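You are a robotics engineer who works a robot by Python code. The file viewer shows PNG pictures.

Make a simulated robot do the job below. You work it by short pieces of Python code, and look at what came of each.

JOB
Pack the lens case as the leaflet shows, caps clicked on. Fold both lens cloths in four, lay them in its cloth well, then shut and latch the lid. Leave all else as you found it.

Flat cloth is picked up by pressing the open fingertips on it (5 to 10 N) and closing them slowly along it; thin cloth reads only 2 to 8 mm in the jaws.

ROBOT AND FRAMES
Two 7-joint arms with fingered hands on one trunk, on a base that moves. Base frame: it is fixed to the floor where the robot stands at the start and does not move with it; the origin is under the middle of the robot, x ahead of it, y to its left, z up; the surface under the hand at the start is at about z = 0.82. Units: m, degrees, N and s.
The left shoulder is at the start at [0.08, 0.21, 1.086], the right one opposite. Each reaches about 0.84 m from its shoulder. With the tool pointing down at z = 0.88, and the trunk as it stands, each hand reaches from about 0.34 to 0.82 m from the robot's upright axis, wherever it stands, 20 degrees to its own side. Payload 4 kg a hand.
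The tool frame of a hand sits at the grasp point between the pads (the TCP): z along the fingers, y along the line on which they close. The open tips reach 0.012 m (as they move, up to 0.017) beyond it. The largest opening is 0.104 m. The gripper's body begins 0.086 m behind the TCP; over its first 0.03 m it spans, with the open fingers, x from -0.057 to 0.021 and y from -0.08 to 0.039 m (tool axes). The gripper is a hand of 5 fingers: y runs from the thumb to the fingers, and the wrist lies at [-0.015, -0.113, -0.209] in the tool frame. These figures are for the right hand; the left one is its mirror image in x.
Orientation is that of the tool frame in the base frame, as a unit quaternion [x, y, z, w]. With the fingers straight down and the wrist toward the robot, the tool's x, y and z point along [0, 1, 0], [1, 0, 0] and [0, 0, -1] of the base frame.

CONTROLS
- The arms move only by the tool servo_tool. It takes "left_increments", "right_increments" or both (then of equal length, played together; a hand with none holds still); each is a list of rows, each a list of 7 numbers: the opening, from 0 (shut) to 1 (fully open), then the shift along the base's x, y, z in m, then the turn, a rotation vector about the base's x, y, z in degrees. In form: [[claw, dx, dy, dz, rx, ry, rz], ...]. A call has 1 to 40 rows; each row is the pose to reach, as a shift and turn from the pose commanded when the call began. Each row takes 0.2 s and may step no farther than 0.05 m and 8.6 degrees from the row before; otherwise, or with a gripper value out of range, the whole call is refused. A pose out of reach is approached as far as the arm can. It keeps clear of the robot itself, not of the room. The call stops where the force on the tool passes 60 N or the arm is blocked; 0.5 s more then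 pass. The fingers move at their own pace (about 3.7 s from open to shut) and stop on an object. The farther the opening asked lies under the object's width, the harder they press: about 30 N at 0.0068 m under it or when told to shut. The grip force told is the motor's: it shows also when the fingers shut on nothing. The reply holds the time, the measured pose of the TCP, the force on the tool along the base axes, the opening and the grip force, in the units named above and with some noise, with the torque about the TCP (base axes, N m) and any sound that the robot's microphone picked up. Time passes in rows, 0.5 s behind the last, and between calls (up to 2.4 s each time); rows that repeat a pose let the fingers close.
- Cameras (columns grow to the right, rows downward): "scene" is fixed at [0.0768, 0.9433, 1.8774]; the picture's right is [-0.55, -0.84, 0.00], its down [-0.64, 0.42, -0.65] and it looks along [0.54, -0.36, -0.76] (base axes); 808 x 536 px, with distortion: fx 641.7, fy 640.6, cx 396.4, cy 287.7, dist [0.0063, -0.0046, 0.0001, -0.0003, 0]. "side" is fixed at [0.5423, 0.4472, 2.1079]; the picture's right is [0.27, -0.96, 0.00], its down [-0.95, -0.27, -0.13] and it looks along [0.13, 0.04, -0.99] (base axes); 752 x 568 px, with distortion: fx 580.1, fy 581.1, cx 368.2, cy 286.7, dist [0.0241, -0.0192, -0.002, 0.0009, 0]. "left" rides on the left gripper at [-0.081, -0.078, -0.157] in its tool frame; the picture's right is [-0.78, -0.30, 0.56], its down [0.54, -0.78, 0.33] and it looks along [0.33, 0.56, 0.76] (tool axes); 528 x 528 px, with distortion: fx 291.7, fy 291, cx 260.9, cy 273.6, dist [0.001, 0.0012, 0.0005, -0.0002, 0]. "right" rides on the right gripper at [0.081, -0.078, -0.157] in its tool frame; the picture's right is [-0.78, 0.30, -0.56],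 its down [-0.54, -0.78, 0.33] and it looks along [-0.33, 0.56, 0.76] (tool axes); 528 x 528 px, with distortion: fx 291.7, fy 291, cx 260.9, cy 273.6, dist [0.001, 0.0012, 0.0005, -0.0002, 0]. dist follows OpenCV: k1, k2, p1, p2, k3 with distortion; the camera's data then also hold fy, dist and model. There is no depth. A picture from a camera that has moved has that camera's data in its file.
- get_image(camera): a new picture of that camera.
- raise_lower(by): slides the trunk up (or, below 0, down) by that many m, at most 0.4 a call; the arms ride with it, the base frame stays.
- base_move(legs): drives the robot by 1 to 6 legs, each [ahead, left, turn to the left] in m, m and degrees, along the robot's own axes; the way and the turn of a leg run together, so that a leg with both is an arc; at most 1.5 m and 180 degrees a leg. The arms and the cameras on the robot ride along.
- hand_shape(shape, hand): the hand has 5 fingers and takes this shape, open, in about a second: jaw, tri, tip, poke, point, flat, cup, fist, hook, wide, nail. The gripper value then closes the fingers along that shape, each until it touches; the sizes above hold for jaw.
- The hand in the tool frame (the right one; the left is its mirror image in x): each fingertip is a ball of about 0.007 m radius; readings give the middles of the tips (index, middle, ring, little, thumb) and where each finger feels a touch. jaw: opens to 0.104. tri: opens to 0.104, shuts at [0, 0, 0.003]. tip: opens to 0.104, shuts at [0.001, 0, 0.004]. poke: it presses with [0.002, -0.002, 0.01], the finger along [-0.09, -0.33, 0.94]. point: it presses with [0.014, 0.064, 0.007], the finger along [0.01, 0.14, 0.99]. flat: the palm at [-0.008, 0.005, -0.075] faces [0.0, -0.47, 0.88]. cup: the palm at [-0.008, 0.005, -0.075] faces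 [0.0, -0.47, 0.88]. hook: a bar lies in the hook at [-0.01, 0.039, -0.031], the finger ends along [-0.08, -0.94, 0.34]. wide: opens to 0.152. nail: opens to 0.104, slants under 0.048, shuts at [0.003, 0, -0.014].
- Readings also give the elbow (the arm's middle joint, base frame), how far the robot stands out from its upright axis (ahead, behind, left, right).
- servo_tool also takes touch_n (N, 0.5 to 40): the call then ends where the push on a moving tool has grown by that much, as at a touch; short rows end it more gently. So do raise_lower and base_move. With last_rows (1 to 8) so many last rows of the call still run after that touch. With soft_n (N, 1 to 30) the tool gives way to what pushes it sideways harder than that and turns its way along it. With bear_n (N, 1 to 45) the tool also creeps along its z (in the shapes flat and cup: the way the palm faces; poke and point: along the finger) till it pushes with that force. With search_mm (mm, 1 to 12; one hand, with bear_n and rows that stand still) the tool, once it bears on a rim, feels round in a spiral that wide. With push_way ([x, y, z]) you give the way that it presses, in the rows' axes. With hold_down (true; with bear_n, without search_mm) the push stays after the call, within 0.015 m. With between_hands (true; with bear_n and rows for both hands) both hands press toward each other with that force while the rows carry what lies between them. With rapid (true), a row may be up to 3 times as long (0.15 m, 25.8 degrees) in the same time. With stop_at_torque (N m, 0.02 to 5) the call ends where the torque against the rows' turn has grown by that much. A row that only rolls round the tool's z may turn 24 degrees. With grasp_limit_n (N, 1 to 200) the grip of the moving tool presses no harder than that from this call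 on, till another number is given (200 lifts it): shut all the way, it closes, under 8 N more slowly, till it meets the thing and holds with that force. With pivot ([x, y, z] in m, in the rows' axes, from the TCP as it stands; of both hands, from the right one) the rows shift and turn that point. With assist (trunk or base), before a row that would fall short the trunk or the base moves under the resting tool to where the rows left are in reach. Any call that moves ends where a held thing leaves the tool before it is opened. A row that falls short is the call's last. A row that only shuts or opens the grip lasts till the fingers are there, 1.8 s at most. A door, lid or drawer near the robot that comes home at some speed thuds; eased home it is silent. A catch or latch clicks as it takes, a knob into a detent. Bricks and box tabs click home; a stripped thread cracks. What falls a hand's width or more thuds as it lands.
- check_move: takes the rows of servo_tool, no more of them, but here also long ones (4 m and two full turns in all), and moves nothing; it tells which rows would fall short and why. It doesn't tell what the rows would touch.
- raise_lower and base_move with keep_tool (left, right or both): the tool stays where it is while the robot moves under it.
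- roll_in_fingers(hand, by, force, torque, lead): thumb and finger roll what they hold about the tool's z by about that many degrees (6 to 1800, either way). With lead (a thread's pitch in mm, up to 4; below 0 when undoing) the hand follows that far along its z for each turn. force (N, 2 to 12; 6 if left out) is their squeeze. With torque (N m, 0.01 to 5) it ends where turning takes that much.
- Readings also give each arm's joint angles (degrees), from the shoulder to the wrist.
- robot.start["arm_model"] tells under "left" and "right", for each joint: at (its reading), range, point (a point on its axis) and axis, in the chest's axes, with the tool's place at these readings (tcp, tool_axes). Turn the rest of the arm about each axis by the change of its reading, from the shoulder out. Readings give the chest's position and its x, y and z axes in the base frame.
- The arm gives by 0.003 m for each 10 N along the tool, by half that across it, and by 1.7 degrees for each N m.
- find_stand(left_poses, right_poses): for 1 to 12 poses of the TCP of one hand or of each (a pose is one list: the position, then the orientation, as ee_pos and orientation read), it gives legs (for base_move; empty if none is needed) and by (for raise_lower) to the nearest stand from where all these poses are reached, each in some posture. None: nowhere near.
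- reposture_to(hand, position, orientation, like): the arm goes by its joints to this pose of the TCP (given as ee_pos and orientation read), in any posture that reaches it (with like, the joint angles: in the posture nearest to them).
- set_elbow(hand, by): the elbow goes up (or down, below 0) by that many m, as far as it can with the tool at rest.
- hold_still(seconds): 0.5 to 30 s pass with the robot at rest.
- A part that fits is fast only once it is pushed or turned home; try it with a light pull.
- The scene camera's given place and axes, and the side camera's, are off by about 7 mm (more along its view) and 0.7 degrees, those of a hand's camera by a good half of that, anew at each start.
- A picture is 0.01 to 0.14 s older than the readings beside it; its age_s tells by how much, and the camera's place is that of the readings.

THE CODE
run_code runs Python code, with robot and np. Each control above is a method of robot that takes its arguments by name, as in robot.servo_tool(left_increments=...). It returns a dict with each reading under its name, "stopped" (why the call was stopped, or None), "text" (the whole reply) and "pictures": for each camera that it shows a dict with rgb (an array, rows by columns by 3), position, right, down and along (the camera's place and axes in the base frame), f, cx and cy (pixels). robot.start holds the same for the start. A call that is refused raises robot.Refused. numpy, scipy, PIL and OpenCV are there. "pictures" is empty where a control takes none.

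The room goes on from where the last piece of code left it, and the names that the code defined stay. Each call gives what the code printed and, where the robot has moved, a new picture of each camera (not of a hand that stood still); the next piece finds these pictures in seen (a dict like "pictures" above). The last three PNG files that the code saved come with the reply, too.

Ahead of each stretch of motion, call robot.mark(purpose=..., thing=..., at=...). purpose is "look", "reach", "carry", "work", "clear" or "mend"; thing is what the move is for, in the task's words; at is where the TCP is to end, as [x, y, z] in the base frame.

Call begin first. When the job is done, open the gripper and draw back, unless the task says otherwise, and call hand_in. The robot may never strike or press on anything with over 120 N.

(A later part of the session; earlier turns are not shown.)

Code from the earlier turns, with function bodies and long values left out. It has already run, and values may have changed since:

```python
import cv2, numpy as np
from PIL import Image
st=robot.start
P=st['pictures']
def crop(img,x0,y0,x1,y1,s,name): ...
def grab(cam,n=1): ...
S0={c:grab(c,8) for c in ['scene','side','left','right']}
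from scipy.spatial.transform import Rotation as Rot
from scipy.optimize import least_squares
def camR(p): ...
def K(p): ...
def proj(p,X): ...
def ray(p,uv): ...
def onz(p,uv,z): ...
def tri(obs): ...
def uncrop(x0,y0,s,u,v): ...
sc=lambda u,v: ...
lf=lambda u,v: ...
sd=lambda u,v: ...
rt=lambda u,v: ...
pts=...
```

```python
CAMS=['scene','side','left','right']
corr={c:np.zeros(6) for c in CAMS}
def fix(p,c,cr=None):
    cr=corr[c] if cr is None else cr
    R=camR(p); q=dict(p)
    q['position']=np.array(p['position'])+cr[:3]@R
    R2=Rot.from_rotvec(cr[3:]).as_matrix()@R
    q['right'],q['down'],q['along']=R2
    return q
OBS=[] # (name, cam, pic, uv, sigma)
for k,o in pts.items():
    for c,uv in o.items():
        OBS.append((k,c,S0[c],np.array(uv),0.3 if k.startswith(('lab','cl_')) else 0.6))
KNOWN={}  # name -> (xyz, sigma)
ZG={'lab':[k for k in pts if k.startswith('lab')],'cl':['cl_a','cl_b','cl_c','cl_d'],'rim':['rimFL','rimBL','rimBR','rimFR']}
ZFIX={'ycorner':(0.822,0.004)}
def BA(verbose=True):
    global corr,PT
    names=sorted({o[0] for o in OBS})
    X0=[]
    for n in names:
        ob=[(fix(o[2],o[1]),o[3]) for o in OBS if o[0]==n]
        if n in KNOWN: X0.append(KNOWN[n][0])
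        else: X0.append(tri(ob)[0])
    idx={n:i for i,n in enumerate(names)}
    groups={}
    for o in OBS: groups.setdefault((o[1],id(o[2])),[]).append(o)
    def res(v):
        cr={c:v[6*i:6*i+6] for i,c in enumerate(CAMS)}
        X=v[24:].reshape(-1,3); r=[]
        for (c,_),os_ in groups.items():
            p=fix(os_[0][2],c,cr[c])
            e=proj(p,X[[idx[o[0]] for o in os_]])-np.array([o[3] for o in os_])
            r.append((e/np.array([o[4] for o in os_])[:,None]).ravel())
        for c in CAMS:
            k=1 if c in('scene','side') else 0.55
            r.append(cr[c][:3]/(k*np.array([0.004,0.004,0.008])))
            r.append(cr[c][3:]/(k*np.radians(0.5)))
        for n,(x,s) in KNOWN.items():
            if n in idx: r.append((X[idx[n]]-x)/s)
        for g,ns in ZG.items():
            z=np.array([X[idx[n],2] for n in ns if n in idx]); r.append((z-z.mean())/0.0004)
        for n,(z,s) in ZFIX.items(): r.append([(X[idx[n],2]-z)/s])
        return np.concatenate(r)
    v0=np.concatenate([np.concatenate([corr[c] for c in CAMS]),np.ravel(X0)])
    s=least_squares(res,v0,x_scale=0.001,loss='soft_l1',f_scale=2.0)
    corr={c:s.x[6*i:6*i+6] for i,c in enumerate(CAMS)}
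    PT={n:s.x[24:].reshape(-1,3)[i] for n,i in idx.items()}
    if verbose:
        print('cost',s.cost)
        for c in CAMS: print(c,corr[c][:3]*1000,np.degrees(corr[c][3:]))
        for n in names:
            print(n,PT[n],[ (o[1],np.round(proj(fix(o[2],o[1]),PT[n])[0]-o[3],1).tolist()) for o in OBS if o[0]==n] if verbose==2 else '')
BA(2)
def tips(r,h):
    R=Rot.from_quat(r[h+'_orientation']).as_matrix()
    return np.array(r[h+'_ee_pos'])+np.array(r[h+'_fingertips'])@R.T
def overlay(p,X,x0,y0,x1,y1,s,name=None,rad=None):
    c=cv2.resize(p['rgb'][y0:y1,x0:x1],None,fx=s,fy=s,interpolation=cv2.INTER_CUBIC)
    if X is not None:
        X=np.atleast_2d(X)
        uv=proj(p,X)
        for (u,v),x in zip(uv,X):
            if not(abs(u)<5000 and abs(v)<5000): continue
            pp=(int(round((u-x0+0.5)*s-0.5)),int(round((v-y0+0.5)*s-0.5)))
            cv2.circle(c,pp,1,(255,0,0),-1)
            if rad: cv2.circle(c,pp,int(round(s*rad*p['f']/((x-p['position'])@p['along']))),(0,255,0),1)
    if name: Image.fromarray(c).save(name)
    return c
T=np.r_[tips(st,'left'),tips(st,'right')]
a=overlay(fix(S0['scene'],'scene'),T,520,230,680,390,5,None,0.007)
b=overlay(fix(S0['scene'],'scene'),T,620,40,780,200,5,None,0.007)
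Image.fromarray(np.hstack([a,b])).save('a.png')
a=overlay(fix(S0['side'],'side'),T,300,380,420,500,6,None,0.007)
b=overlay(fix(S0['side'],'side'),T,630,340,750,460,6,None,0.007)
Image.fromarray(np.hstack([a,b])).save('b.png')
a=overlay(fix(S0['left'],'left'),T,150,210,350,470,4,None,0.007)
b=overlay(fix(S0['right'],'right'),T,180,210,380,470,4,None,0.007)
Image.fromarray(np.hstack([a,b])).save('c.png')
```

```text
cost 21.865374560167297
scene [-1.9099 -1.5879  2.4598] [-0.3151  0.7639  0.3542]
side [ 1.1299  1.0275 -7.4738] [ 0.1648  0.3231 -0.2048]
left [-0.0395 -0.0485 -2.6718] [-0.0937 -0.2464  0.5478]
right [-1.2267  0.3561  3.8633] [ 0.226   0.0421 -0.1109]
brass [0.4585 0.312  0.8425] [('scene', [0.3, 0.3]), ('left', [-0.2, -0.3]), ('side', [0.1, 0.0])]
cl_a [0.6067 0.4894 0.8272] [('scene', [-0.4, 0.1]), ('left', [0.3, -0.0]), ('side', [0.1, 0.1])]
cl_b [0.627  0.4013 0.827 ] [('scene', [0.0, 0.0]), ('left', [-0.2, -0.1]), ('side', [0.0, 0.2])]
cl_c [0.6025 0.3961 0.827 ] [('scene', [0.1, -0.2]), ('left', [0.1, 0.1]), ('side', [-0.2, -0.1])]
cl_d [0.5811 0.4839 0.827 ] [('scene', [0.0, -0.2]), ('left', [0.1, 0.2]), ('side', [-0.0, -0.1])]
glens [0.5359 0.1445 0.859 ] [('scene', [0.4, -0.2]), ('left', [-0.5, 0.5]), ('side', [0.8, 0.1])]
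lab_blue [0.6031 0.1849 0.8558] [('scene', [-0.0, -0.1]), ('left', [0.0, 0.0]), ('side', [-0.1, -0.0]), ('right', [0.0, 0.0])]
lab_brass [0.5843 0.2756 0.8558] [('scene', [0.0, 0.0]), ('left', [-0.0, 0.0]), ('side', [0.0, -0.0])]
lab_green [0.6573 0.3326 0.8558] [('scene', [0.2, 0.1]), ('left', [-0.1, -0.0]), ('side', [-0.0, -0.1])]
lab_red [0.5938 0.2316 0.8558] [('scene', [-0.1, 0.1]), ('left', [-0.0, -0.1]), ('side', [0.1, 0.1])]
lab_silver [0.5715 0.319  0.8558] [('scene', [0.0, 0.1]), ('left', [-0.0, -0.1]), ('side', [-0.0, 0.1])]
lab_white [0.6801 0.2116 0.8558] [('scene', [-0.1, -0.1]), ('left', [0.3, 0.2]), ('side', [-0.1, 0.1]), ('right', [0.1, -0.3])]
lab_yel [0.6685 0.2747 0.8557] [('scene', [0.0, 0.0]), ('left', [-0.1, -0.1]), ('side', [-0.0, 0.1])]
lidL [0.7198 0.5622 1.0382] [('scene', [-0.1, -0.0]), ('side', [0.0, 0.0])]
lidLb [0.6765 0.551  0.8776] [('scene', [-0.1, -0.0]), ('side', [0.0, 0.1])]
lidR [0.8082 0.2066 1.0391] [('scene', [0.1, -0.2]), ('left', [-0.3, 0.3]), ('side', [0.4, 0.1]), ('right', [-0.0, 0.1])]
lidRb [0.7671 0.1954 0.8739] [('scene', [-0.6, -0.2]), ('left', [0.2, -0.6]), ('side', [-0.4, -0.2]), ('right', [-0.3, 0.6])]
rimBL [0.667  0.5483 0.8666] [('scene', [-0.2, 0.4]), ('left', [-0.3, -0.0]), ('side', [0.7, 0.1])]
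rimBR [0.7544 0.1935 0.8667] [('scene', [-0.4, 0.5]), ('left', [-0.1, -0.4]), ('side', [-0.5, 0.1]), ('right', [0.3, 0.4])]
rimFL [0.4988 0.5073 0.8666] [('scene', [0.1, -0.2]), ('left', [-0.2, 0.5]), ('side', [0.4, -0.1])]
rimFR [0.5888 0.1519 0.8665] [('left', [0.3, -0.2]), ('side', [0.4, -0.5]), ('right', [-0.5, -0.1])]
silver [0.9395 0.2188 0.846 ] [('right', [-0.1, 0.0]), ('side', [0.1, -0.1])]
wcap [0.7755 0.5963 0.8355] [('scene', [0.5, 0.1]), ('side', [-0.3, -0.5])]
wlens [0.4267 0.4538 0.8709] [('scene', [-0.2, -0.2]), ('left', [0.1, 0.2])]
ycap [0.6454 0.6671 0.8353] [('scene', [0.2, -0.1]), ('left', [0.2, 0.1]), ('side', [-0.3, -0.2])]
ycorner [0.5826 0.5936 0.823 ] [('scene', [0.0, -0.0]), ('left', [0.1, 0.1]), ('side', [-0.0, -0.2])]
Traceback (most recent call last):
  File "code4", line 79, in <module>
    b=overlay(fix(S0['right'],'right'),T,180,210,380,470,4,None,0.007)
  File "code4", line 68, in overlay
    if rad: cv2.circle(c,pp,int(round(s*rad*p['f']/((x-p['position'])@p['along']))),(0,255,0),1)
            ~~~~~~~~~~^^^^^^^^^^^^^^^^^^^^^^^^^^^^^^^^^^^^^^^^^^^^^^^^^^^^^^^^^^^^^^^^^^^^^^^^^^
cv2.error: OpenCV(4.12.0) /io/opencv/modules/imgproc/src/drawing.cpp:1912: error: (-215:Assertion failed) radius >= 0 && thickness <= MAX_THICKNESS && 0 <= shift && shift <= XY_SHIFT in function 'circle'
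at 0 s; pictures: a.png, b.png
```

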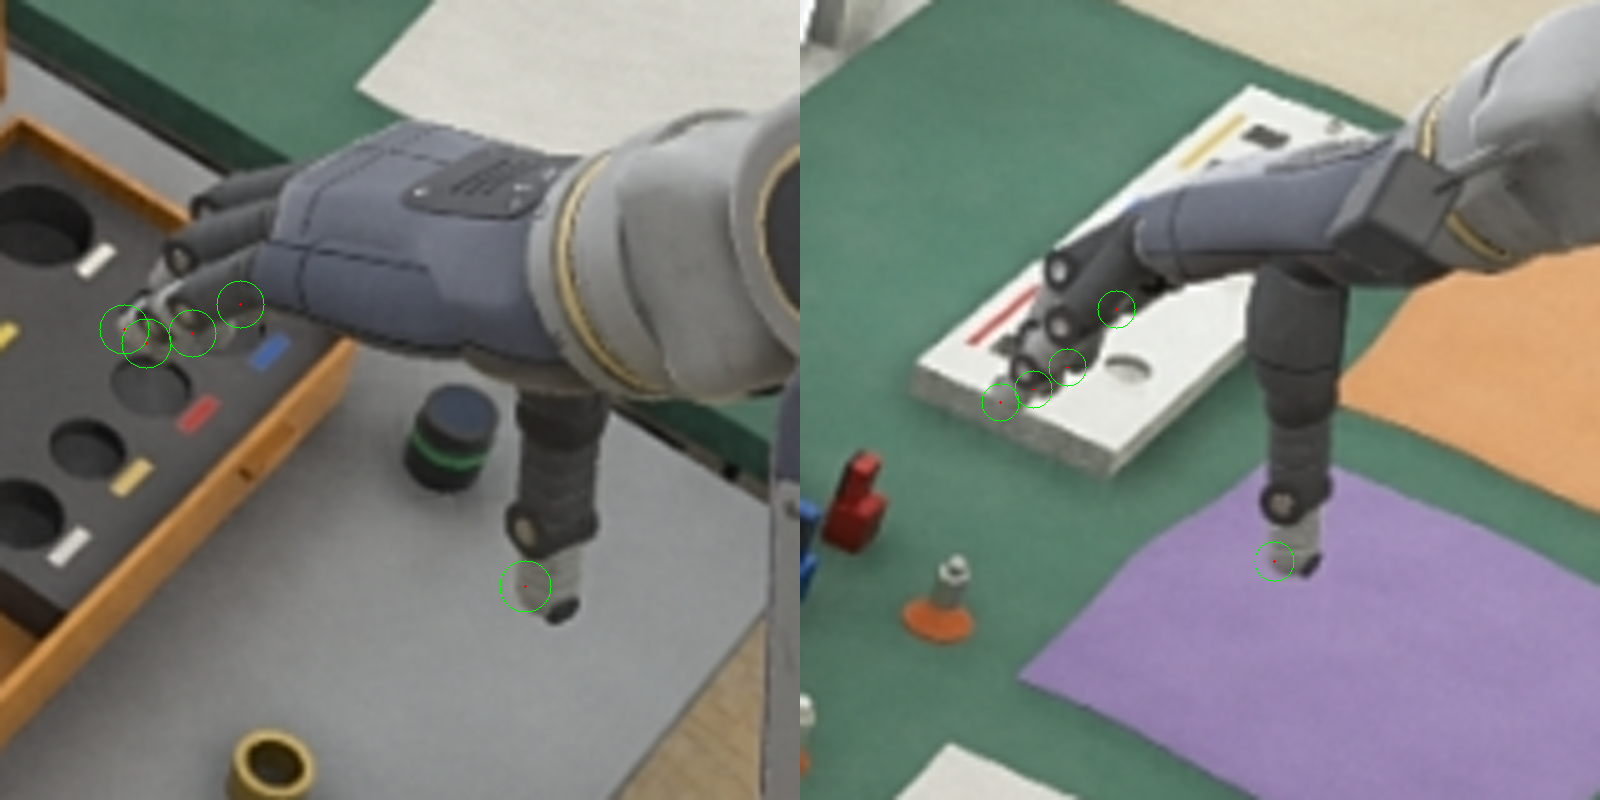

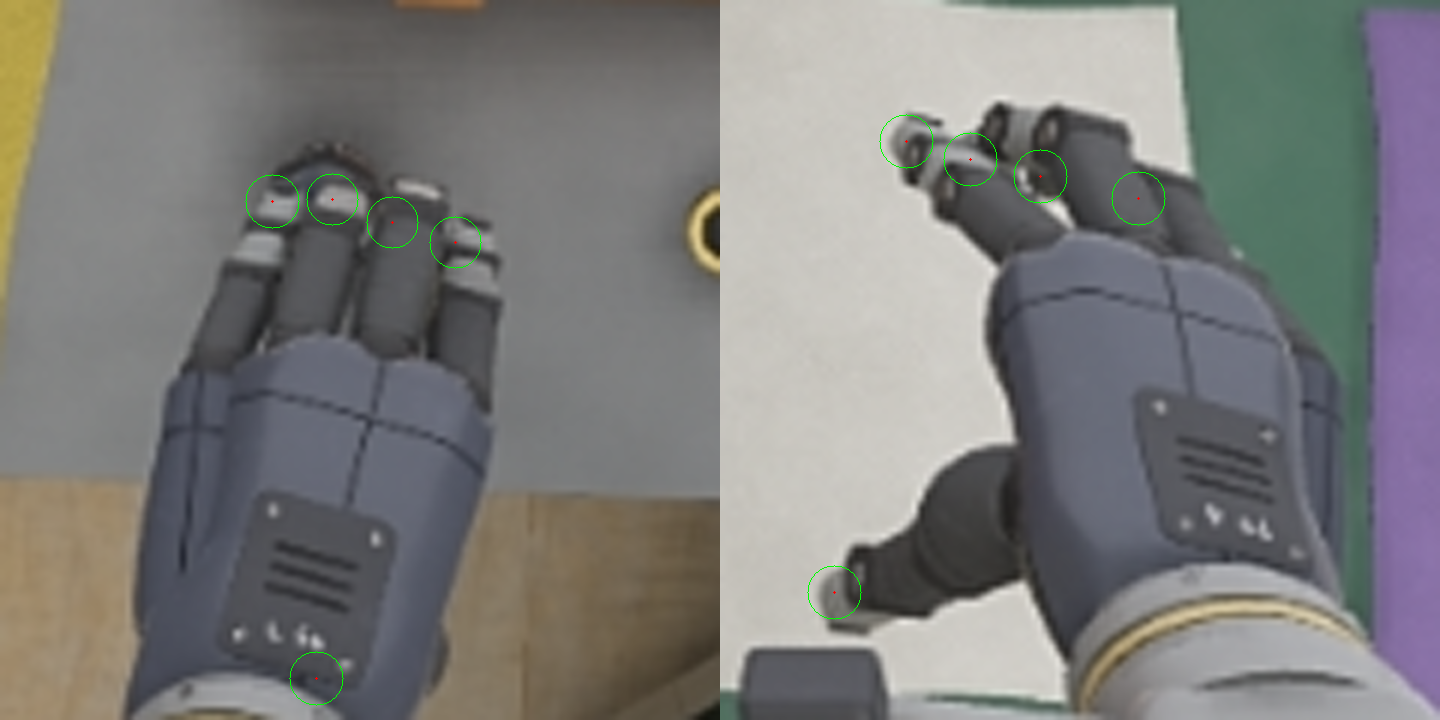

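```python
def overlay(p,X,x0,y0,x1,y1,s,name=None,rad=None,lines=None):
    c=cv2.resize(p['rgb'][y0:y1,x0:x1],None,fx=s,fy=s,interpolation=cv2.INTER_CUBIC)
    def pp(uv): return (int(round(((uv[0]-x0+0.5)*s-0.5)*16)),int(round(((uv[1]-y0+0.5)*s-0.5)*16)))
    if X is not None:
        X=np.atleast_2d(X); uv=proj(p,X)
        for q,x in zip(uv,X):
            dep=(x-p['position'])@p['along']
            if dep<0.01 or np.abs(q).max()>3000: continue
            cv2.circle(c,pp(q),20,(255,0,0),-1,cv2.LINE_AA,4)
            if rad: cv2.circle(c,pp(q),int(round(16*s*rad*p['f']/dep)),(0,255,0),1,cv2.LINE_AA,4)
    for L in (lines or []):
        L=np.array(L); dep=(L-p['position'])@p['along']
        if dep.min()<0.01: continue
        uv=proj(p,L)
        if np.abs(uv).max()>3000: continue
        cv2.polylines(c,[np.array([pp(q) for q in uv],np.int32)],False,(0,255,255),1,cv2.LINE_AA,4)
    if name: Image.fromarray(c).save(name)
    return c
TH=np.radians(14.0)
U=np.array([np.cos(TH),np.sin(TH),0]);V=np.array([-np.sin(TH),np.cos(TH),0]);Z=np.array([0,0,1.])
RT=np.array([U,V,Z])
def tf(X): return np.array(X)@RT.T
def bf(X): return np.array(X)@RT
SD=fix(S0['side'],'side');SC=fix(S0['scene'],'scene')
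for k,x in PT.items(): print(k,tf(x))
zt=0.822
for k,uv in dict(tFL=(47,452),tFR=(539,467),tBR=(538,170),tBL=(75,165),leafBL=(98,253),leafBR=(284,258),leafback=(288,177),y1=(203,317),y2=(313,328),y3=(299,443),y4=(186,430),p1=(70,318),p2=(182,321),p3=(173,435),p4=(60,432),g1=(553,468),g2=(550,172)).items():
    print(k,tf(onz(SD,uv,zt)))
for k,uv,z in [('ylens',sd(553,190),0.865),('blue',sd(717,189),0.834),('red',sd(1038,183),0.834)]:
    print(k,tf(onz(SD,uv,z)))
for k,a,b in [('latchL_top',sc(331,280),sd(578,218)),('latchL_topl',sc(278,315),sd(492,216)),('latchR_top',sc(638,50),sd(1187,237)),('lidLback',sc(179,457),sd(340,224)),('lidRback',sc(692,64),sd(1312,248)),('hL',sc(418,259),sd(738,249)),('hR',sc(515,186),sd(921,255)),('leafTL',(19,406),(40,146)),('leafTR',(256,251),(267,152))]:
    X,e=tri([(SC,a),(SD,b)]);print(k,tf(X),e)
print('base front',tf(onz(SD,(468,480),0.3)),onz(SD,(468,480),0.3))
crop(S0['side']['rgb'],0,100,752,568,2,'a.png')
a=overlay(fix(S0['left'],'left'),T,150,210,350,470,4,None,0.007)
b=overlay(fix(S0['right'],'right'),T,180,210,380,470,4,None,0.007)
Image.fromarray(np.hstack([a,b])).save('c.png')
```

```text
brass [0.5204 0.1918 0.8425]
cl_a [0.7071 0.3281 0.8272]
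cl_b [0.7054 0.2377 0.827 ]
cl_c [0.6804 0.2386 0.827 ]
cl_d [0.6809 0.3289 0.827 ]
glens [0.5549 0.0105 0.859 ]
lab_blue [0.6299 0.0335 0.8558]
lab_brass [0.6337 0.1261 0.8558]
lab_green [0.7182 0.1637 0.8558]
lab_red [0.6322 0.0811 0.8558]
lab_silver [0.6317 0.1713 0.8558]
lab_white [0.7111 0.0408 0.8558]
lab_yel [0.7151 0.1048 0.8557]
lidL [0.8345 0.3714 1.0382]
lidLb [0.7897 0.371  0.8776]
lidR [0.8341 0.005  1.0391]
lidRb [0.7916 0.004  0.8739]
rimBL [0.7798 0.3707 0.8666]
rimBR [0.7788 0.0052 0.8667]
rimFL [0.6067 0.3715 0.8666]
rimFR [0.608  0.005  0.8665]
silver [ 0.9645 -0.015   0.846 ]
wcap [0.8968 0.391  0.8355]
wlens [0.5238 0.3371 0.8709]
ycap [0.7876 0.4911 0.8353]
ycorner [0.7089 0.4351 0.823 ]
tFL [0.4242 0.9996 0.822 ]
tFR [ 0.4236 -0.0636  0.822 ]
tBR [ 1.0843 -0.068   0.822 ]
tBL [1.0679 0.9988 0.822 ]
leafBL [0.8639 0.9281 0.822 ]
leafBR [0.8645 0.5066 0.822 ]
leafback [1.0536 0.5061 0.822 ]
y1 [0.7259 0.6814 0.822 ]
y2 [0.7082 0.4346 0.822 ]
y3 [0.4583 0.4549 0.822 ]
y4 [0.479  0.7022 0.822 ]
p1 [0.7152 0.9776 0.822 ]
p2 [0.7156 0.7276 0.822 ]
p3 [0.4676 0.7297 0.822 ]
p4 [0.4671 0.9756 0.822 ]
g1 [ 0.4224 -0.0934  0.822 ]
g2 [ 1.0802 -0.0954  0.822 ]
ylens [0.9191 0.2907 0.865 ]
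blue [0.9285 0.2166 0.834 ]
red [0.9349 0.0724 0.834 ]
latchL_top [0.858  0.2826 1.0823] [array([-0.7, -0.2]), array([0.4, 0.6])]
latchL_topl [0.8588 0.3144 1.0824] [array([-0.1, -0. ]), array([0.1, 0.1])]
latchR_top [0.8572 0.0628 1.0824] [array([-0.3, -0.1]), array([0.2, 0.3])]
lidLback [0.865  0.3726 1.0318] [array([-0.3, -0.1]), array([0.2, 0.3])]
lidRback [0.8633 0.0047 1.036 ] [array([-0.8, -0.2]), array([0.4, 0.8])]
hL [0.8552 0.2232 1.0553] [array([0.2, 0. ]), array([-0.1, -0.2])]
hR [0.8541 0.1554 1.0568] [array([0., 0.]), array([-0., -0.])]
leafTL [1.0147 0.9259 1.0856] [array([1.3, 0.4]), array([-0.8, -0.7])]
leafTR [1.0155 0.5061 1.0837] [array([0.4, 0.1]), array([-0.2, -0.3])]
base front [0.2948 0.0024 0.3   ] [0.2855 0.0736 0.3   ]
at 0 s; pictures: a.png, c.png
```

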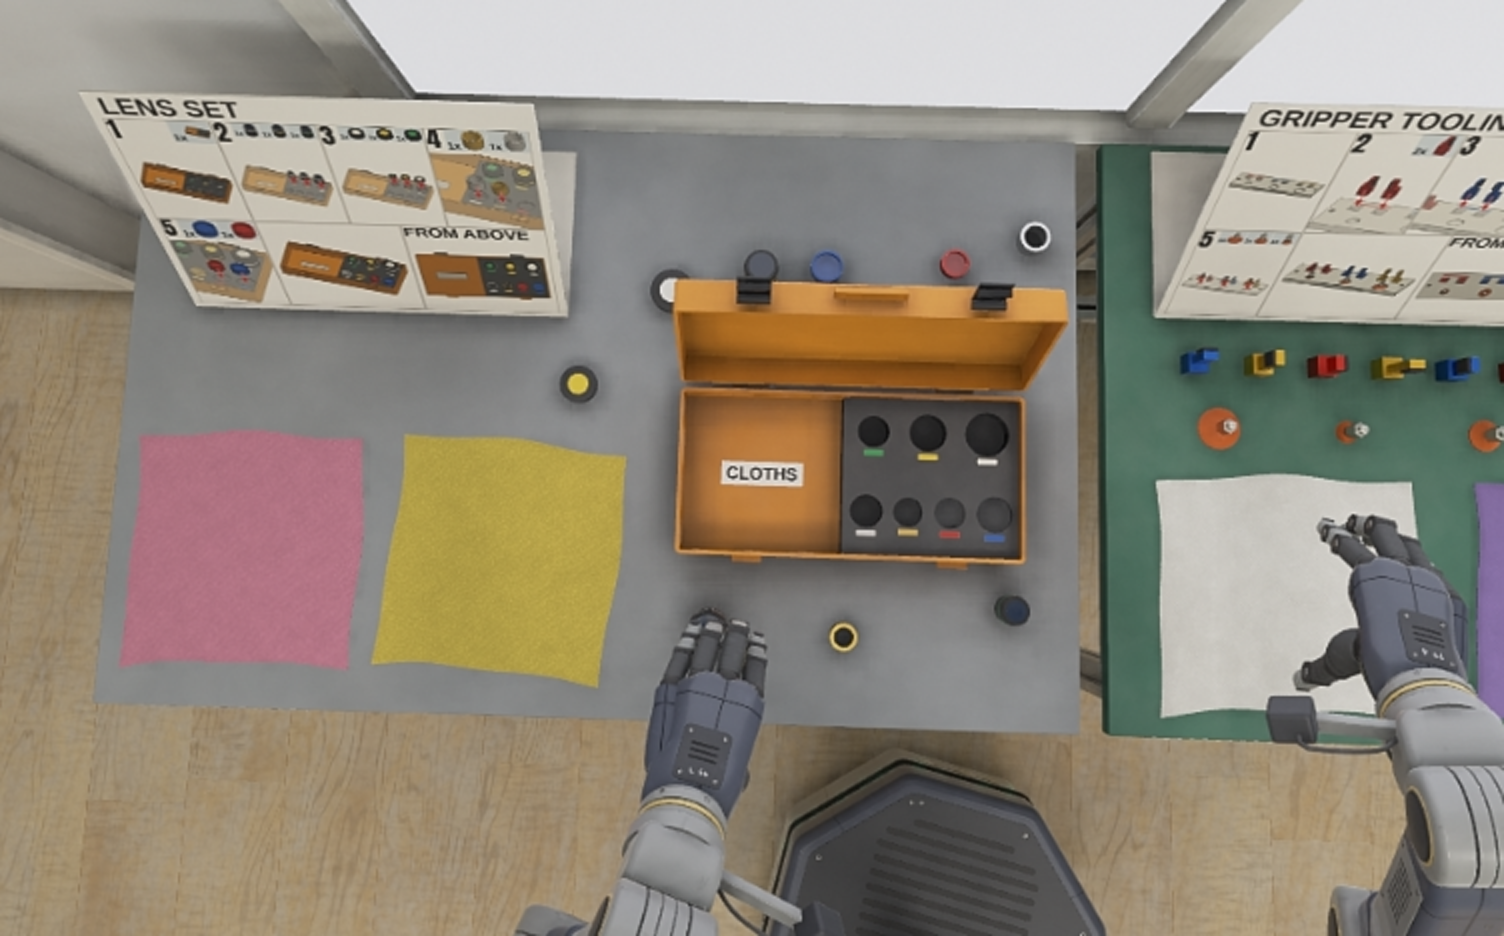

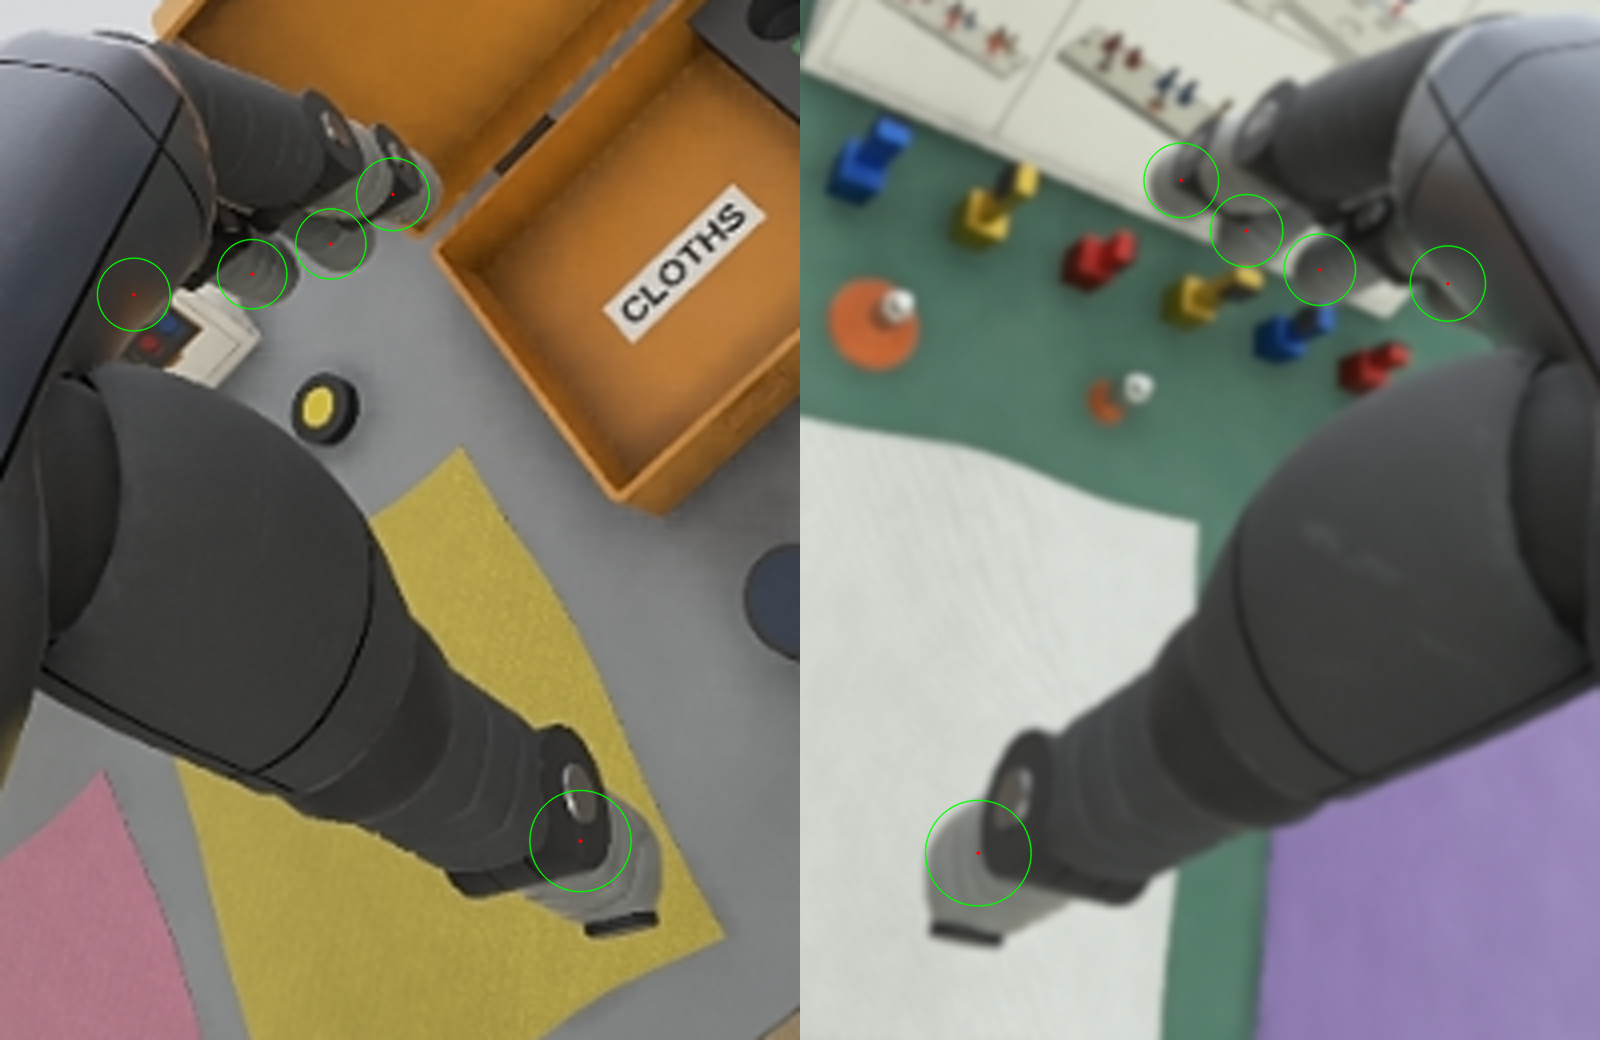

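```python
AM=st['arm_model']
def rodr(a,t):
    a=a/np.linalg.norm(a); Kx=np.array([[0,-a[2],a[1]],[a[2],0,-a[0]],[-a[1],a[0],0]])
    return np.eye(3)+np.sin(t)*Kx+(1-np.cos(t))*Kx@Kx
for h in AM:
    m=AM[h]
    m['P']=np.array(m['point']);m['A']=np.array(m['axis']);m['A']/=np.linalg.norm(m['A'],axis=1,keepdims=True)
    u_,s_,vt_=np.linalg.svd(np.array(m['tool_axes']).T); m['R0']=u_@vt_
    m['lo']=np.array(m['range'])[:,0];m['hi']=np.array(m['range'])[:,1]
def fk(h,q,cp,cR):
    m=AM[h];R=cR.copy();t=np.array(cp,float);pts_=[];ax=[]
    for i in range(7):
        pts_.append(R@m['P'][i]+t);ax.append(R@m['A'][i])
        Ri=rodr(m['A'][i],np.radians(q[i]-m['at'][i]))
        t=t+R@(m['P'][i]-Ri@m['P'][i]);R=R@Ri
    return R@np.array(m['tcp'])+t,R@m['R0'],np.array(pts_),np.array(ax)
cp=np.array(st['chest position']);cR=np.array(st['chest axes']).T
for h in AM:
    p,R,J,A=fk(h,st[h+'_joint angles'],cp,cR)
    print(h,p,st[h+'_ee_pos'],Rot.from_matrix(R).as_quat());print(J)
    print('in tool',(J[4:]-p)@R,A[6]@R)
    print('zero',fk(h,np.zeros(7),np.zeros(3),np.eye(3))[2:], )
JL=fk('left',st['left_joint angles'],cp,cR)[2];JR=fk('right',st['right_joint angles'],cp,cR)[2]
overlay(SC,np.r_[JL,JR],500,0,808,536,2,'a.png',0.05,[JL,JR])
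overlay(SD,np.r_[JL,JR],230,330,752,568,3,'b.png',0.05,[JL,JR])
def Rtool(yaw,tx=0,ty=0):
    # yaw: direction of tool y from table u (deg, to the left); tx,ty tilts about tool x,y
    a=TH+np.radians(yaw);y=np.array([np.cos(a),np.sin(a),0]);z=np.array([0,0,-1.]);x=np.cross(y,z)
    return np.array([x,y,z]).T@Rot.from_euler('y',ty,degrees=True).as_matrix()@Rot.from_euler('x',tx,degrees=True).as_matrix()
def pose(uvz,R): return list(bf(uvz))+list(Rot.from_matrix(R).as_quat())
print(robot.find_stand(left_poses=[pose([0.919,0.291,0.855],Rtool(-90))]))
print(robot.find_stand(right_poses=[pose([0.935,0.072,0.83],Rtool(90))]))
print(robot.check_move(left_increments=[[1,0.03,0.03,-0.3,0,0,14]]))
```

```text
left [0.3966 0.4208 1.1791] [0.3998, 0.4225, 1.1774] [ 0.7059  0.7084  0.0007 -0.0021]
[[0.08   0.21   1.1556]
 [0.08   0.21   1.0856]
 [0.1038 0.2951 1.1031]
 [0.1508 0.4994 1.1267]
 [0.1905 0.4653 1.2096]
 [0.2835 0.4345 1.3886]
 [0.3255 0.4349 1.3325]]
in tool [[ 0.0454 -0.2059 -0.03  ]
 [ 0.015  -0.1134 -0.2093]
 [ 0.015  -0.0713 -0.1533]] [-0.0001 -0.6019 -0.7986]
zero (array([[ 0.0769,  0.2081,  0.0706],
       [ 0.0771,  0.2082,  0.0006],
       [ 0.0773,  0.2084, -0.0895],
       [ 0.0579,  0.2087, -0.2995],
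       [ 0.0781,  0.2089, -0.3955],
       [ 0.0787,  0.2092, -0.5995],
       [ 0.0788,  0.2093, -0.6695]]), array([[-0.0027, -0.0016,  1.    ],
       [-0.    , -1.    , -0.0017],
       [-0.0026, -0.0016,  1.    ],
       [ 0.    , -1.    , -0.0017],
       [-0.0027, -0.0016,  1.    ],
       [ 0.0001, -1.    , -0.0016],
       [-0.0027, -0.0016,  1.    ]]))
right [0.6015 0.0041 1.1971] [0.6049, 0.0056, 1.1959] [ 0.7068  0.7074 -0.     -0.0004]
[[ 0.08   -0.21    1.1556]
 [ 0.08   -0.21    1.0856]
 [ 0.1613 -0.1829  1.1132]
 [ 0.3585 -0.1244  1.1599]
 [ 0.3885 -0.0881  1.2459]
 [ 0.4882 -0.0111  1.4064]
 [ 0.5303 -0.0111  1.3504]]
in tool [[-0.092  -0.2131 -0.0487]
 [-0.015  -0.1135 -0.2092]
 [-0.015  -0.0713 -0.1532]] [-0.      0.6019  0.7986]
zero (array([[ 0.0769, -0.2119,  0.07  ],
       [ 0.0771, -0.2118, -0.    ],
       [ 0.0773, -0.2116, -0.09  ],
       [ 0.0579, -0.2113, -0.3   ],
       [ 0.078 , -0.2111, -0.396 ],
       [ 0.0786, -0.2108, -0.6   ],
       [ 0.0788, -0.2107, -0.6701]]), array([[ 0.0027,  0.0016, -1.    ],
       [ 0.0001, -1.    , -0.0016],
       [ 0.0026,  0.0016, -1.    ],
       [ 0.0001, -1.    , -0.0016],
       [ 0.0026,  0.0016, -1.    ],
       [ 0.0003, -1.    , -0.0016],
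       [ 0.0025,  0.0016, -1.    ]]))
{'stopped': None, 'text': 'legs: [[0.225, 0.3, 0.0], [0.0, 0.0, -15.0]]\nby: 0.0', 'legs': [[0.225, 0.3, 0.0], [0.0, 0.0, -15.0]], 'by': 0.0, 'pictures': {}}
{'stopped': None, 'text': 'legs: [[0.3, 0.375, 0.0], [0.0, 0.0, 30.0]]\nby: 0.0', 'legs': [[0.3, 0.375, 0.0], [0.0, 0.0, 30.0]], 'by': 0.0, 'pictures': {}}
{'stopped': None, 'text': 'every row is in reach\nleft fingertips at the last pose, as now bent (base frame): [[0.486, 0.46, 0.875], [0.483, 0.476, 0.874], [0.48, 0.493, 0.878], [0.473, 0.507, 0.897], [0.371, 0.437, 0.876]]', 'every row is in reach': '', 'left fingertips at the last pose, as now bent (base frame)': [[0.486, 0.46, 0.875], [0.483, 0.476, 0.874], [0.48, 0.493, 0.878], [0.473, 0.507, 0.897], [0.371, 0.437, 0.876]], 'pictures': {}}
at 0 s; pictures: scene, side, a.png, b.png
```

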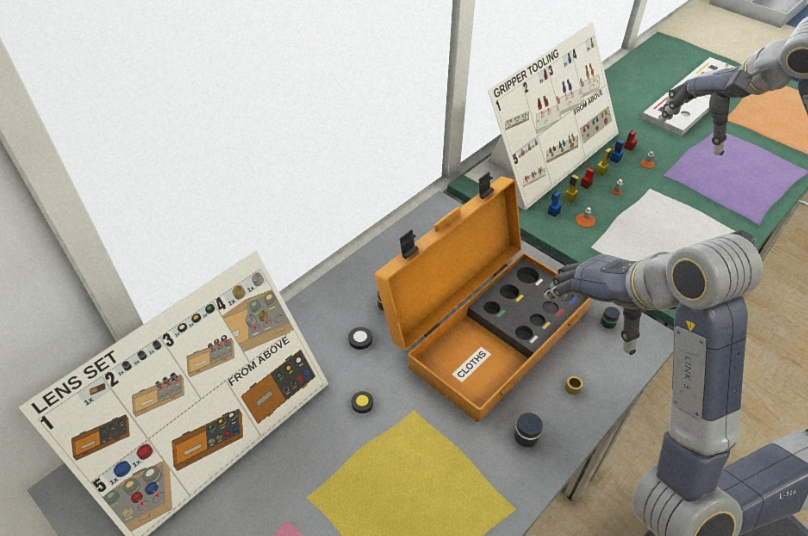

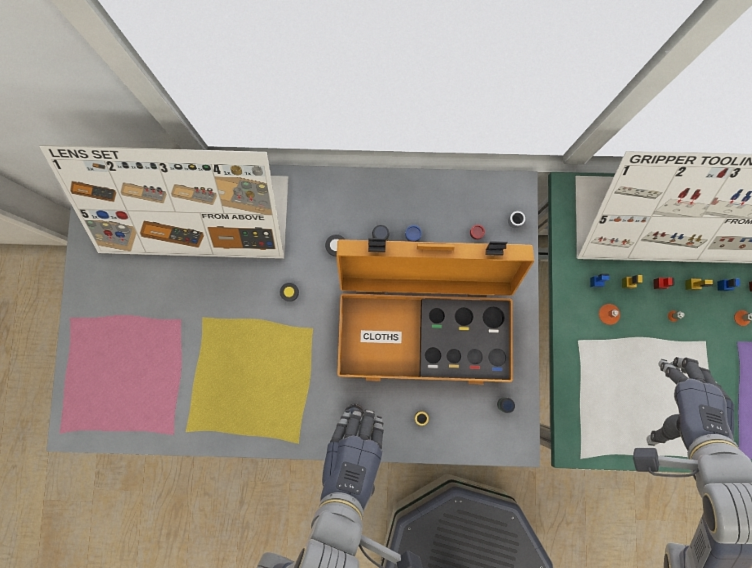

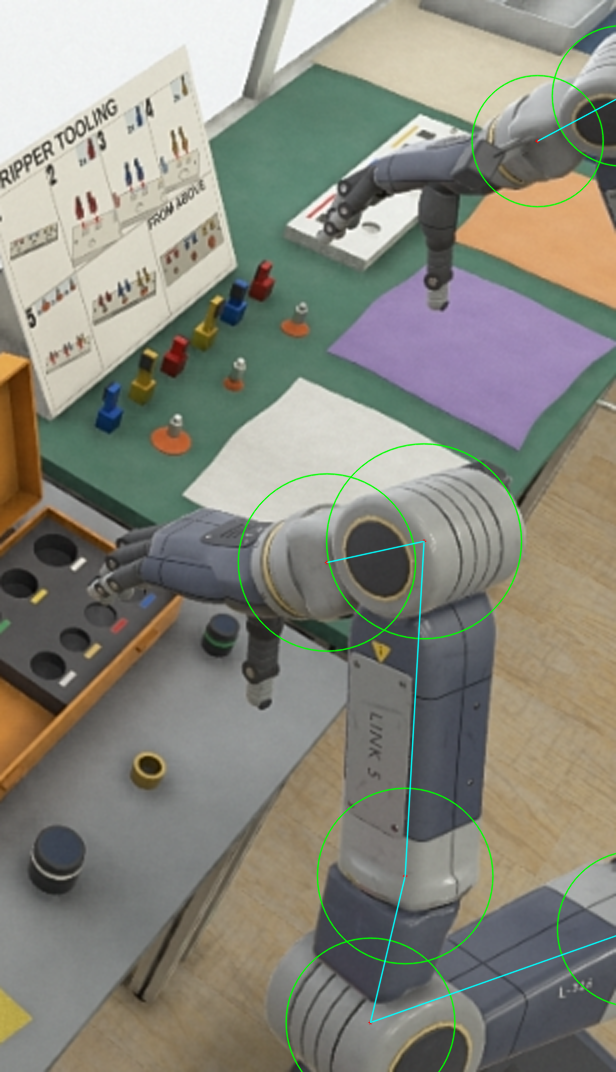

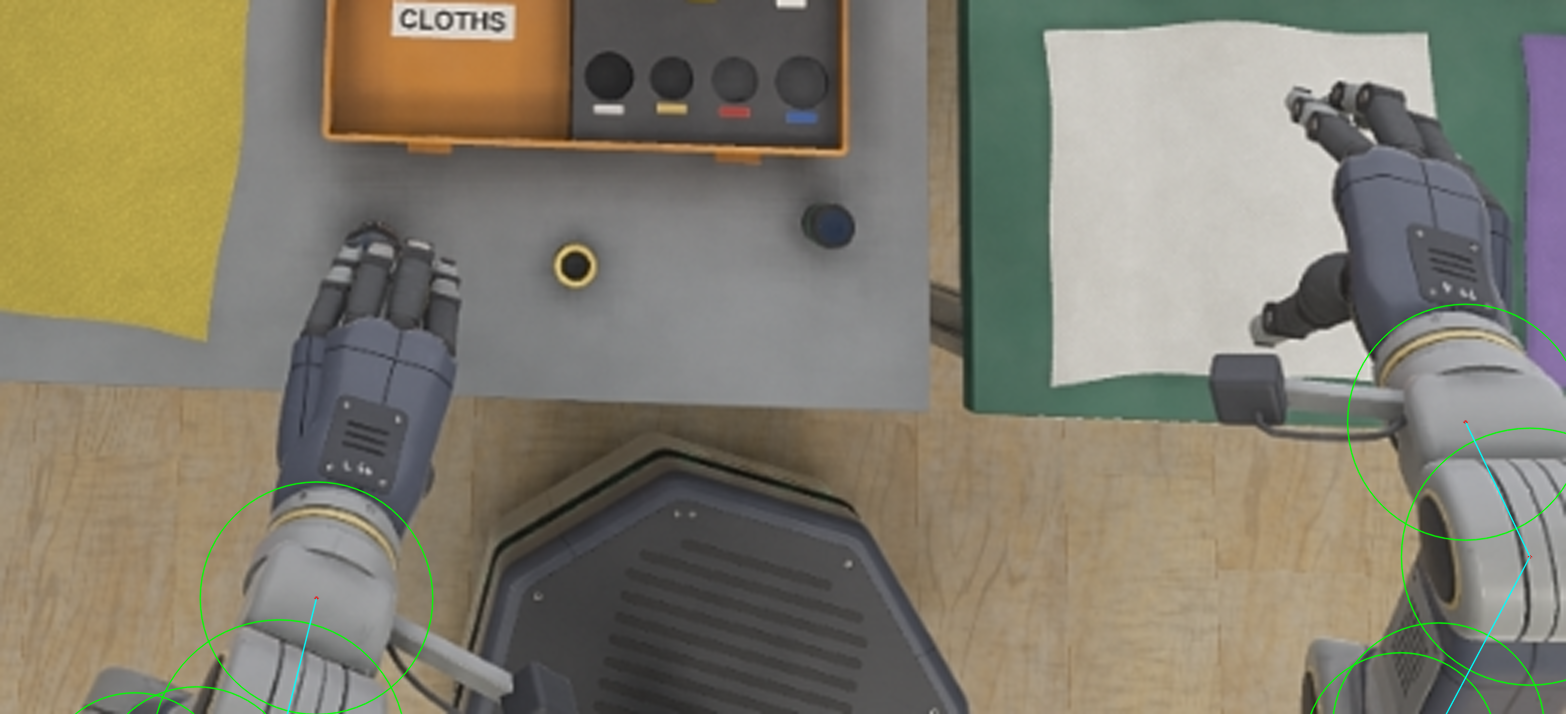

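```python
import time
def hand_spheres(h,op=0.06,shape='tri'):
    S=[(-0.015,-0.113,-0.209,0.052),(-0.015,-0.09,-0.18,0.04),(-0.015,-0.071,-0.153,0.04),(-0.015,-0.045,-0.12,0.035)]
    for x in(-0.04,-0.018,0.004):
        for y,z in((-0.025,-0.10),(0.0,-0.09),(0.022,-0.076)): S.append((x,y,z,0.019))
    f=op/2+0.007
    for x,zt_ in((0.006,0.003),(-0.011,0.003),(-0.028,-0.003),(-0.043,-0.019)):
        S+= [(x,0.035+0.3*(f-0.03),-0.055,0.011),(x,0.045+0.6*(f-0.03),-0.035,0.01),(x,f+0.008,zt_-0.018,0.009),(x,f,zt_,0.008)]
    S+=[(0.002,-0.036,-0.088,0.022),(0.002,-0.036-0.3*(f-0.03),-0.06,0.016),(0,-f-0.005,-0.03,0.012),(0,-f-0.003,0.0,0.009)]
    S+=[(0.086,-0.086,-0.168,0.027),(0.055,-0.085,-0.168,0.012),(0.035,-0.082,-0.165,0.012)]
    S=np.array(S)
    if h=='left': S[:,0]*=-1
    return S
def box(c,R,hs): return (np.array(c,float),np.array(R,float),np.array(hs,float))
def lid_boxes(ang=105):
    a=np.radians(ang);d=np.array([-np.cos(a),0,np.sin(a)]);n=np.array([np.sin(a),0,np.cos(a)]);H=np.array([0.7865,0,0.868])
    R=np.array([d,[0,1,0],n])
    return [box(H+d*0.093+n*0.02+[0,0.188,0],R,[0.089,0.186,0.018]),
            box(H+d*0.204+n*0.012+[0,0.298,0],R,[0.024,0.018,0.009]),box(H+d*0.204+n*0.012+[0,0.079,0],R,[0.024,0.018,0.009]),
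            box(H+d*0.19+n*0.018+[0,0.189,0],R,[0.01,0.036,0.006])]
a=np.radians(60)
CASE=[box([0.6935,0.188,0.844],np.eye(3),[0.089,0.186,0.023])]
LEAF=[box([0.94+0.002,0.716,0.953],[[np.cos(a),0,np.sin(a)],[0,1,0],[-np.sin(a),0,np.cos(a)]],[0.152,0.211,0.004]),box([1.03,0.716,0.93],np.eye(3),[0.025,0.211,0.11]),
      box([0.94,-0.37,0.953],[[np.cos(a),0,np.sin(a)],[0,1,0],[-np.sin(a),0,np.cos(a)]],[0.152,0.215,0.004]),box([1.03,-0.37,0.93],np.eye(3),[0.025,0.215,0.11])]
WALL=[box([1.2,0.3,1.2],np.eye(3),[0.11,2,1.2])]
TABLE=[box([0.754,0,0.80],np.eye(3),[0.33,1.0,0.022])]
def sdist(Pt,rad,boxes):
    out=np.full(len(Pt),9.)
    for c,R,hs in boxes:
        q=np.abs((Pt-c)@R.T)-hs
        out=np.minimum(out,np.linalg.norm(np.maximum(q,0),axis=1)+np.minimum(q.max(1),0)-rad)
    return out
def arm_spheres(J):
    S=[]
    for t in np.linspace(0.3,1,5): S.append(list(J[1]+(J[3]-J[1])*t)+[0.06])
    for t in np.linspace(0.15,0.9,8): S.append(list(J[3]+(J[5]-J[3])*t)+[0.047])
    return np.array(S)
def chest(bu,bv,hd,zc):
    # in table frame
    return np.array([bu,bv,zc]),rodr(Z,np.radians(hd))
def RtT(yaw,tx=0,ty=0): return RT@Rtool(yaw,tx,ty)
def clear_all(h,p,R,J,op,boxes):
    S=hand_spheres(h,op);Ph=p+S[:,:3]@R.T;A=arm_spheres(J)
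    return sdist(np.r_[Ph,A[:,:3]],np.r_[S[:,3],A[:,3]],boxes)
from scipy.optimize import minimize
OB=lid_boxes()+CASE+LEAF+WALL
def best(h,tgt,op,umax,yaw0,tym=20,txm=5,hdr=(-45,45),seed=0,vr=(-0.1,0.75),n=6):
    rng=np.random.default_rng(seed);m=AM[h];bst=None
    def parts(x):
        q=x[:7]*57.3;c,cR_=chest(x[7],x[8],x[9]*57.3,x[10]);p,R,J,_=fk(h,q,c,cR_)
        return p,R,J
    def eq(x):
        p,R,J=parts(x); return np.r_[(p-tgt)*5,Rot.from_matrix(R@RtT(x[11]*57.3,x[12]*57.3,x[13]*57.3).T).as_rotvec()]
    def ine(x):
        p,R,J=parts(x); return (clear_all(h,p,R,J,op,OB)-x[14])*5
    lo=m['lo']+8;hi=m['hi']-8;lo[3]=22
    bnds=[(l/57.3,u/57.3) for l,u in zip(lo,hi)]+[(0,umax),vr,(hdr[0]/57.3,hdr[1]/57.3),(0.95,1.45),((yaw0-70)/57.3,(yaw0+70)/57.3),(-txm/57.3,txm/57.3),(-tym/57.3,tym/57.3),(-0.1,0.03)]
    for i in range(n):
        x0=np.array([rng.uniform(a_,b_) for a_,b_ in bnds]);x0[1]=1.3;x0[3]=0.6;x0[0]*=0.3;x0[7]=umax;x0[8]=tgt[1]+(-0.15 if h=='left' else 0.15);x0[10]=1.3;x0[11]=yaw0/57.3;x0[14]=0;x0[5]=rng.uniform(-1.3,0);x0[4]*=0.4;x0[6]*=0.5
        s=minimize(lambda x:-x[14]*10+0.02*(x[12]**2+x[13]**2)+0.005*x[9]**2,x0,bounds=bnds,constraints=[dict(type='eq',fun=eq),dict(type='ineq',fun=ine)],method='SLSQP',options=dict(maxiter=60))
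        if np.abs(eq(s.x)).max()<2e-3 and ine(s.x).min()>-3e-3 and (bst is None or s.fun<bst.fun): bst=s
    if bst is None: return None
    x=bst.x
    return dict(clr=round(x[14],4),q=np.round(x[:7]*57.3),base=np.round([x[7],x[8],x[9]*57.3,x[10]],3),rot=np.round(x[11:14]*57.3))
t0=time.time()
for um in (0.2,0.28):
  for nm,tg,op in[('ylens',[0.919,0.291,0.855],0.06),('blue',[0.9285,0.2166,0.832],0.055)]:
    for h,y0 in(('left',-80),('right',-80),('left',80),('right',80)):
        print(um,nm,h,y0,best(h,np.array(tg),op,um,y0,n=3),round(time.time()-t0))
```

```text
0.2 ylens left -80 {'clr': np.float64(0.03), 'q': array([ 31.,  80., -23.,  28.,  65., -92., -88.]), 'base': array([  0.2  ,   0.501, -43.371,   1.02 ]), 'rot': array([-114.,   -5.,   13.])} 4
0.2 ylens right -80 {'clr': np.float64(0.03), 'q': array([  72.,   90., -139.,   22.,   89.,  -73.,   69.]), 'base': array([ 0.2  ,  0.739, 43.77 ,  1.134]), 'rot': array([-75.,  -5., -20.])} 7
0.2 ylens left 80 {'clr': np.float64(-0.037), 'q': array([  14.,   86., -109.,   29.,  103.,  -32.,   30.]), 'base': array([ 0.193, -0.037, 13.559,  1.12 ]), 'rot': array([ 21.,  -5., -20.])} 11
0.2 ylens right 80 {'clr': np.float64(-0.0442), 'q': array([ 16.,  58., -75.,  47.,  20., -46.,  28.]), 'base': array([0.2  , 0.327, 9.659, 1.258]), 'rot': array([ 23.,  -5., -20.])} 14
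0.2 blue left -80 {'clr': np.float64(-0.0109), 'q': array([  41.,   90.,  -86.,   27.,  131.,  -77., -103.]), 'base': array([  0.2  ,   0.433, -45.   ,   1.013]), 'rot': array([-121.,   -5.,   20.])} 18
0.2 blue right -80 {'clr': np.float64(-0.0121), 'q': array([  24.,   83.,  126.,   22., -156.,  -81.,  136.]), 'base': array([ 0.2  ,  0.469, 32.896,  1.174]), 'rot': array([-133.,    5.,   14.])} 21
0.2 blue left 80 {'clr': np.float64(-0.045), 'q': array([-13.,  89., 130.,  45., -98., -25.,  -5.]), 'base': array([  0.161,   0.244, -20.908,   1.174]), 'rot': array([ 10.,   0., -15.])} 24
0.2 blue right 80 {'clr': np.float64(-0.0448), 'q': array([  5.,  80., -83.,  22.,  77., -42.,   3.]), 'base': array([ 0.157,  0.328, -0.392,  1.115]), 'rot': array([15., -5., -1.])} 27
0.28 ylens left -80 {'clr': np.float64(0.03), 'q': array([  19.,   74.,  -23.,   41.,   68., -104.,  -85.]), 'base': array([  0.28 ,   0.377, -23.654,   1.02 ]), 'rot': array([-118.,   -5.,    9.])} 31
0.28 ylens right -80 {'clr': np.float64(0.0132), 'q': array([  49.,   87., -110.,   22.,   69., -106.,  151.]), 'base': array([ 0.28 ,  0.743, 23.224,  1.101]), 'rot': array([-150.,   -5.,   20.])} 34
0.28 ylens left 80 {'clr': np.float64(-0.037), 'q': array([-11.,  51., -65.,  33.,   0., -52., 110.]), 'base': array([  0.28 ,   0.459, -13.214,   1.32 ]), 'rot': array([ 21.,  -5., -20.])} 38
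0.28 ylens right 80 {'clr': np.float64(-0.0232), 'q': array([  41.,   89.,  -97.,   38.,  141.,  -82., -117.]), 'base': array([ 0.28 ,  0.055, 45.   ,  1.074]), 'rot': array([145.,  -5., -20.])} 41
0.28 blue left -80 {'clr': np.float64(-0.0448), 'q': array([-11.,  44., 109.,  39.,   2., -12., -86.]), 'base': array([  0.28 ,   0.316, -42.812,   1.449]), 'rot': array([-18.,  -5.,   3.])} 45
0.28 blue right -80 {'clr': np.float64(-0.0452), 'q': array([ 18.,  62.,   9.,  42.,  -4., -64., -12.]), 'base': array([0.202, 0.604, 3.581, 1.106]), 'rot': array([-10.,  -2.,  -3.])} 47
0.28 blue left 80 {'clr': np.float64(-0.0513), 'q': array([ 18.,  58.,   1.,  61., -18., -86.,  14.]), 'base': array([  0.227,  -0.1  , -10.801,   1.056]), 'rot': array([28.,  1.,  6.])} 50
0.28 blue right 80 {'clr': np.float64(-0.0448), 'q': array([ 15.,  53., -95.,  37.,  35., -22.,  42.]), 'base': array([0.28 , 0.314, 1.175, 1.36 ]), 'rot': array([15., -5., -2.])} 54
at 0 s; pictures: none, as the robot has not moved
```

```python
S1={c:grab(c,40) for c in ['side','scene']}
f=S1['side']['f32'][195:262,310:545]
g=np.clip((f-90)*4,0,255).astype(np.uint8)
a=cv2.resize(g,None,fx=6,fy=6,interpolation=cv2.INTER_CUBIC)
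b=cv2.resize(f.astype(np.uint8),None,fx=6,fy=6,interpolation=cv2.INTER_CUBIC)
Image.fromarray(np.vstack([a,b])).save('a.png')
f=S1['scene']['f32'][170:370,340:530]
g=np.clip((f/255)**0.7*255,0,255).astype(np.uint8)
Image.fromarray(cv2.resize(g,None,fx=7,fy=7,interpolation=cv2.INTER_CUBIC)).save('b.png')
# rectified leaflet
src=np.float32([uncrop(10,240,4,35,668),uncrop(10,240,4,985,42),uncrop(10,240,4,1274,575),uncrop(10,240,4,505,1230)])
Hm=cv2.getPerspectiveTransform(src,np.float32([[0,0],[1500,0],[1500,1070],[0,1070]]))
Image.fromarray(cv2.warpPerspective(S1['scene']['rgb'],Hm,(1500,1070),flags=cv2.INTER_CUBIC)).save('c.png')
```

```text
at 0 s; pictures: a.png, b.png, c.png
```

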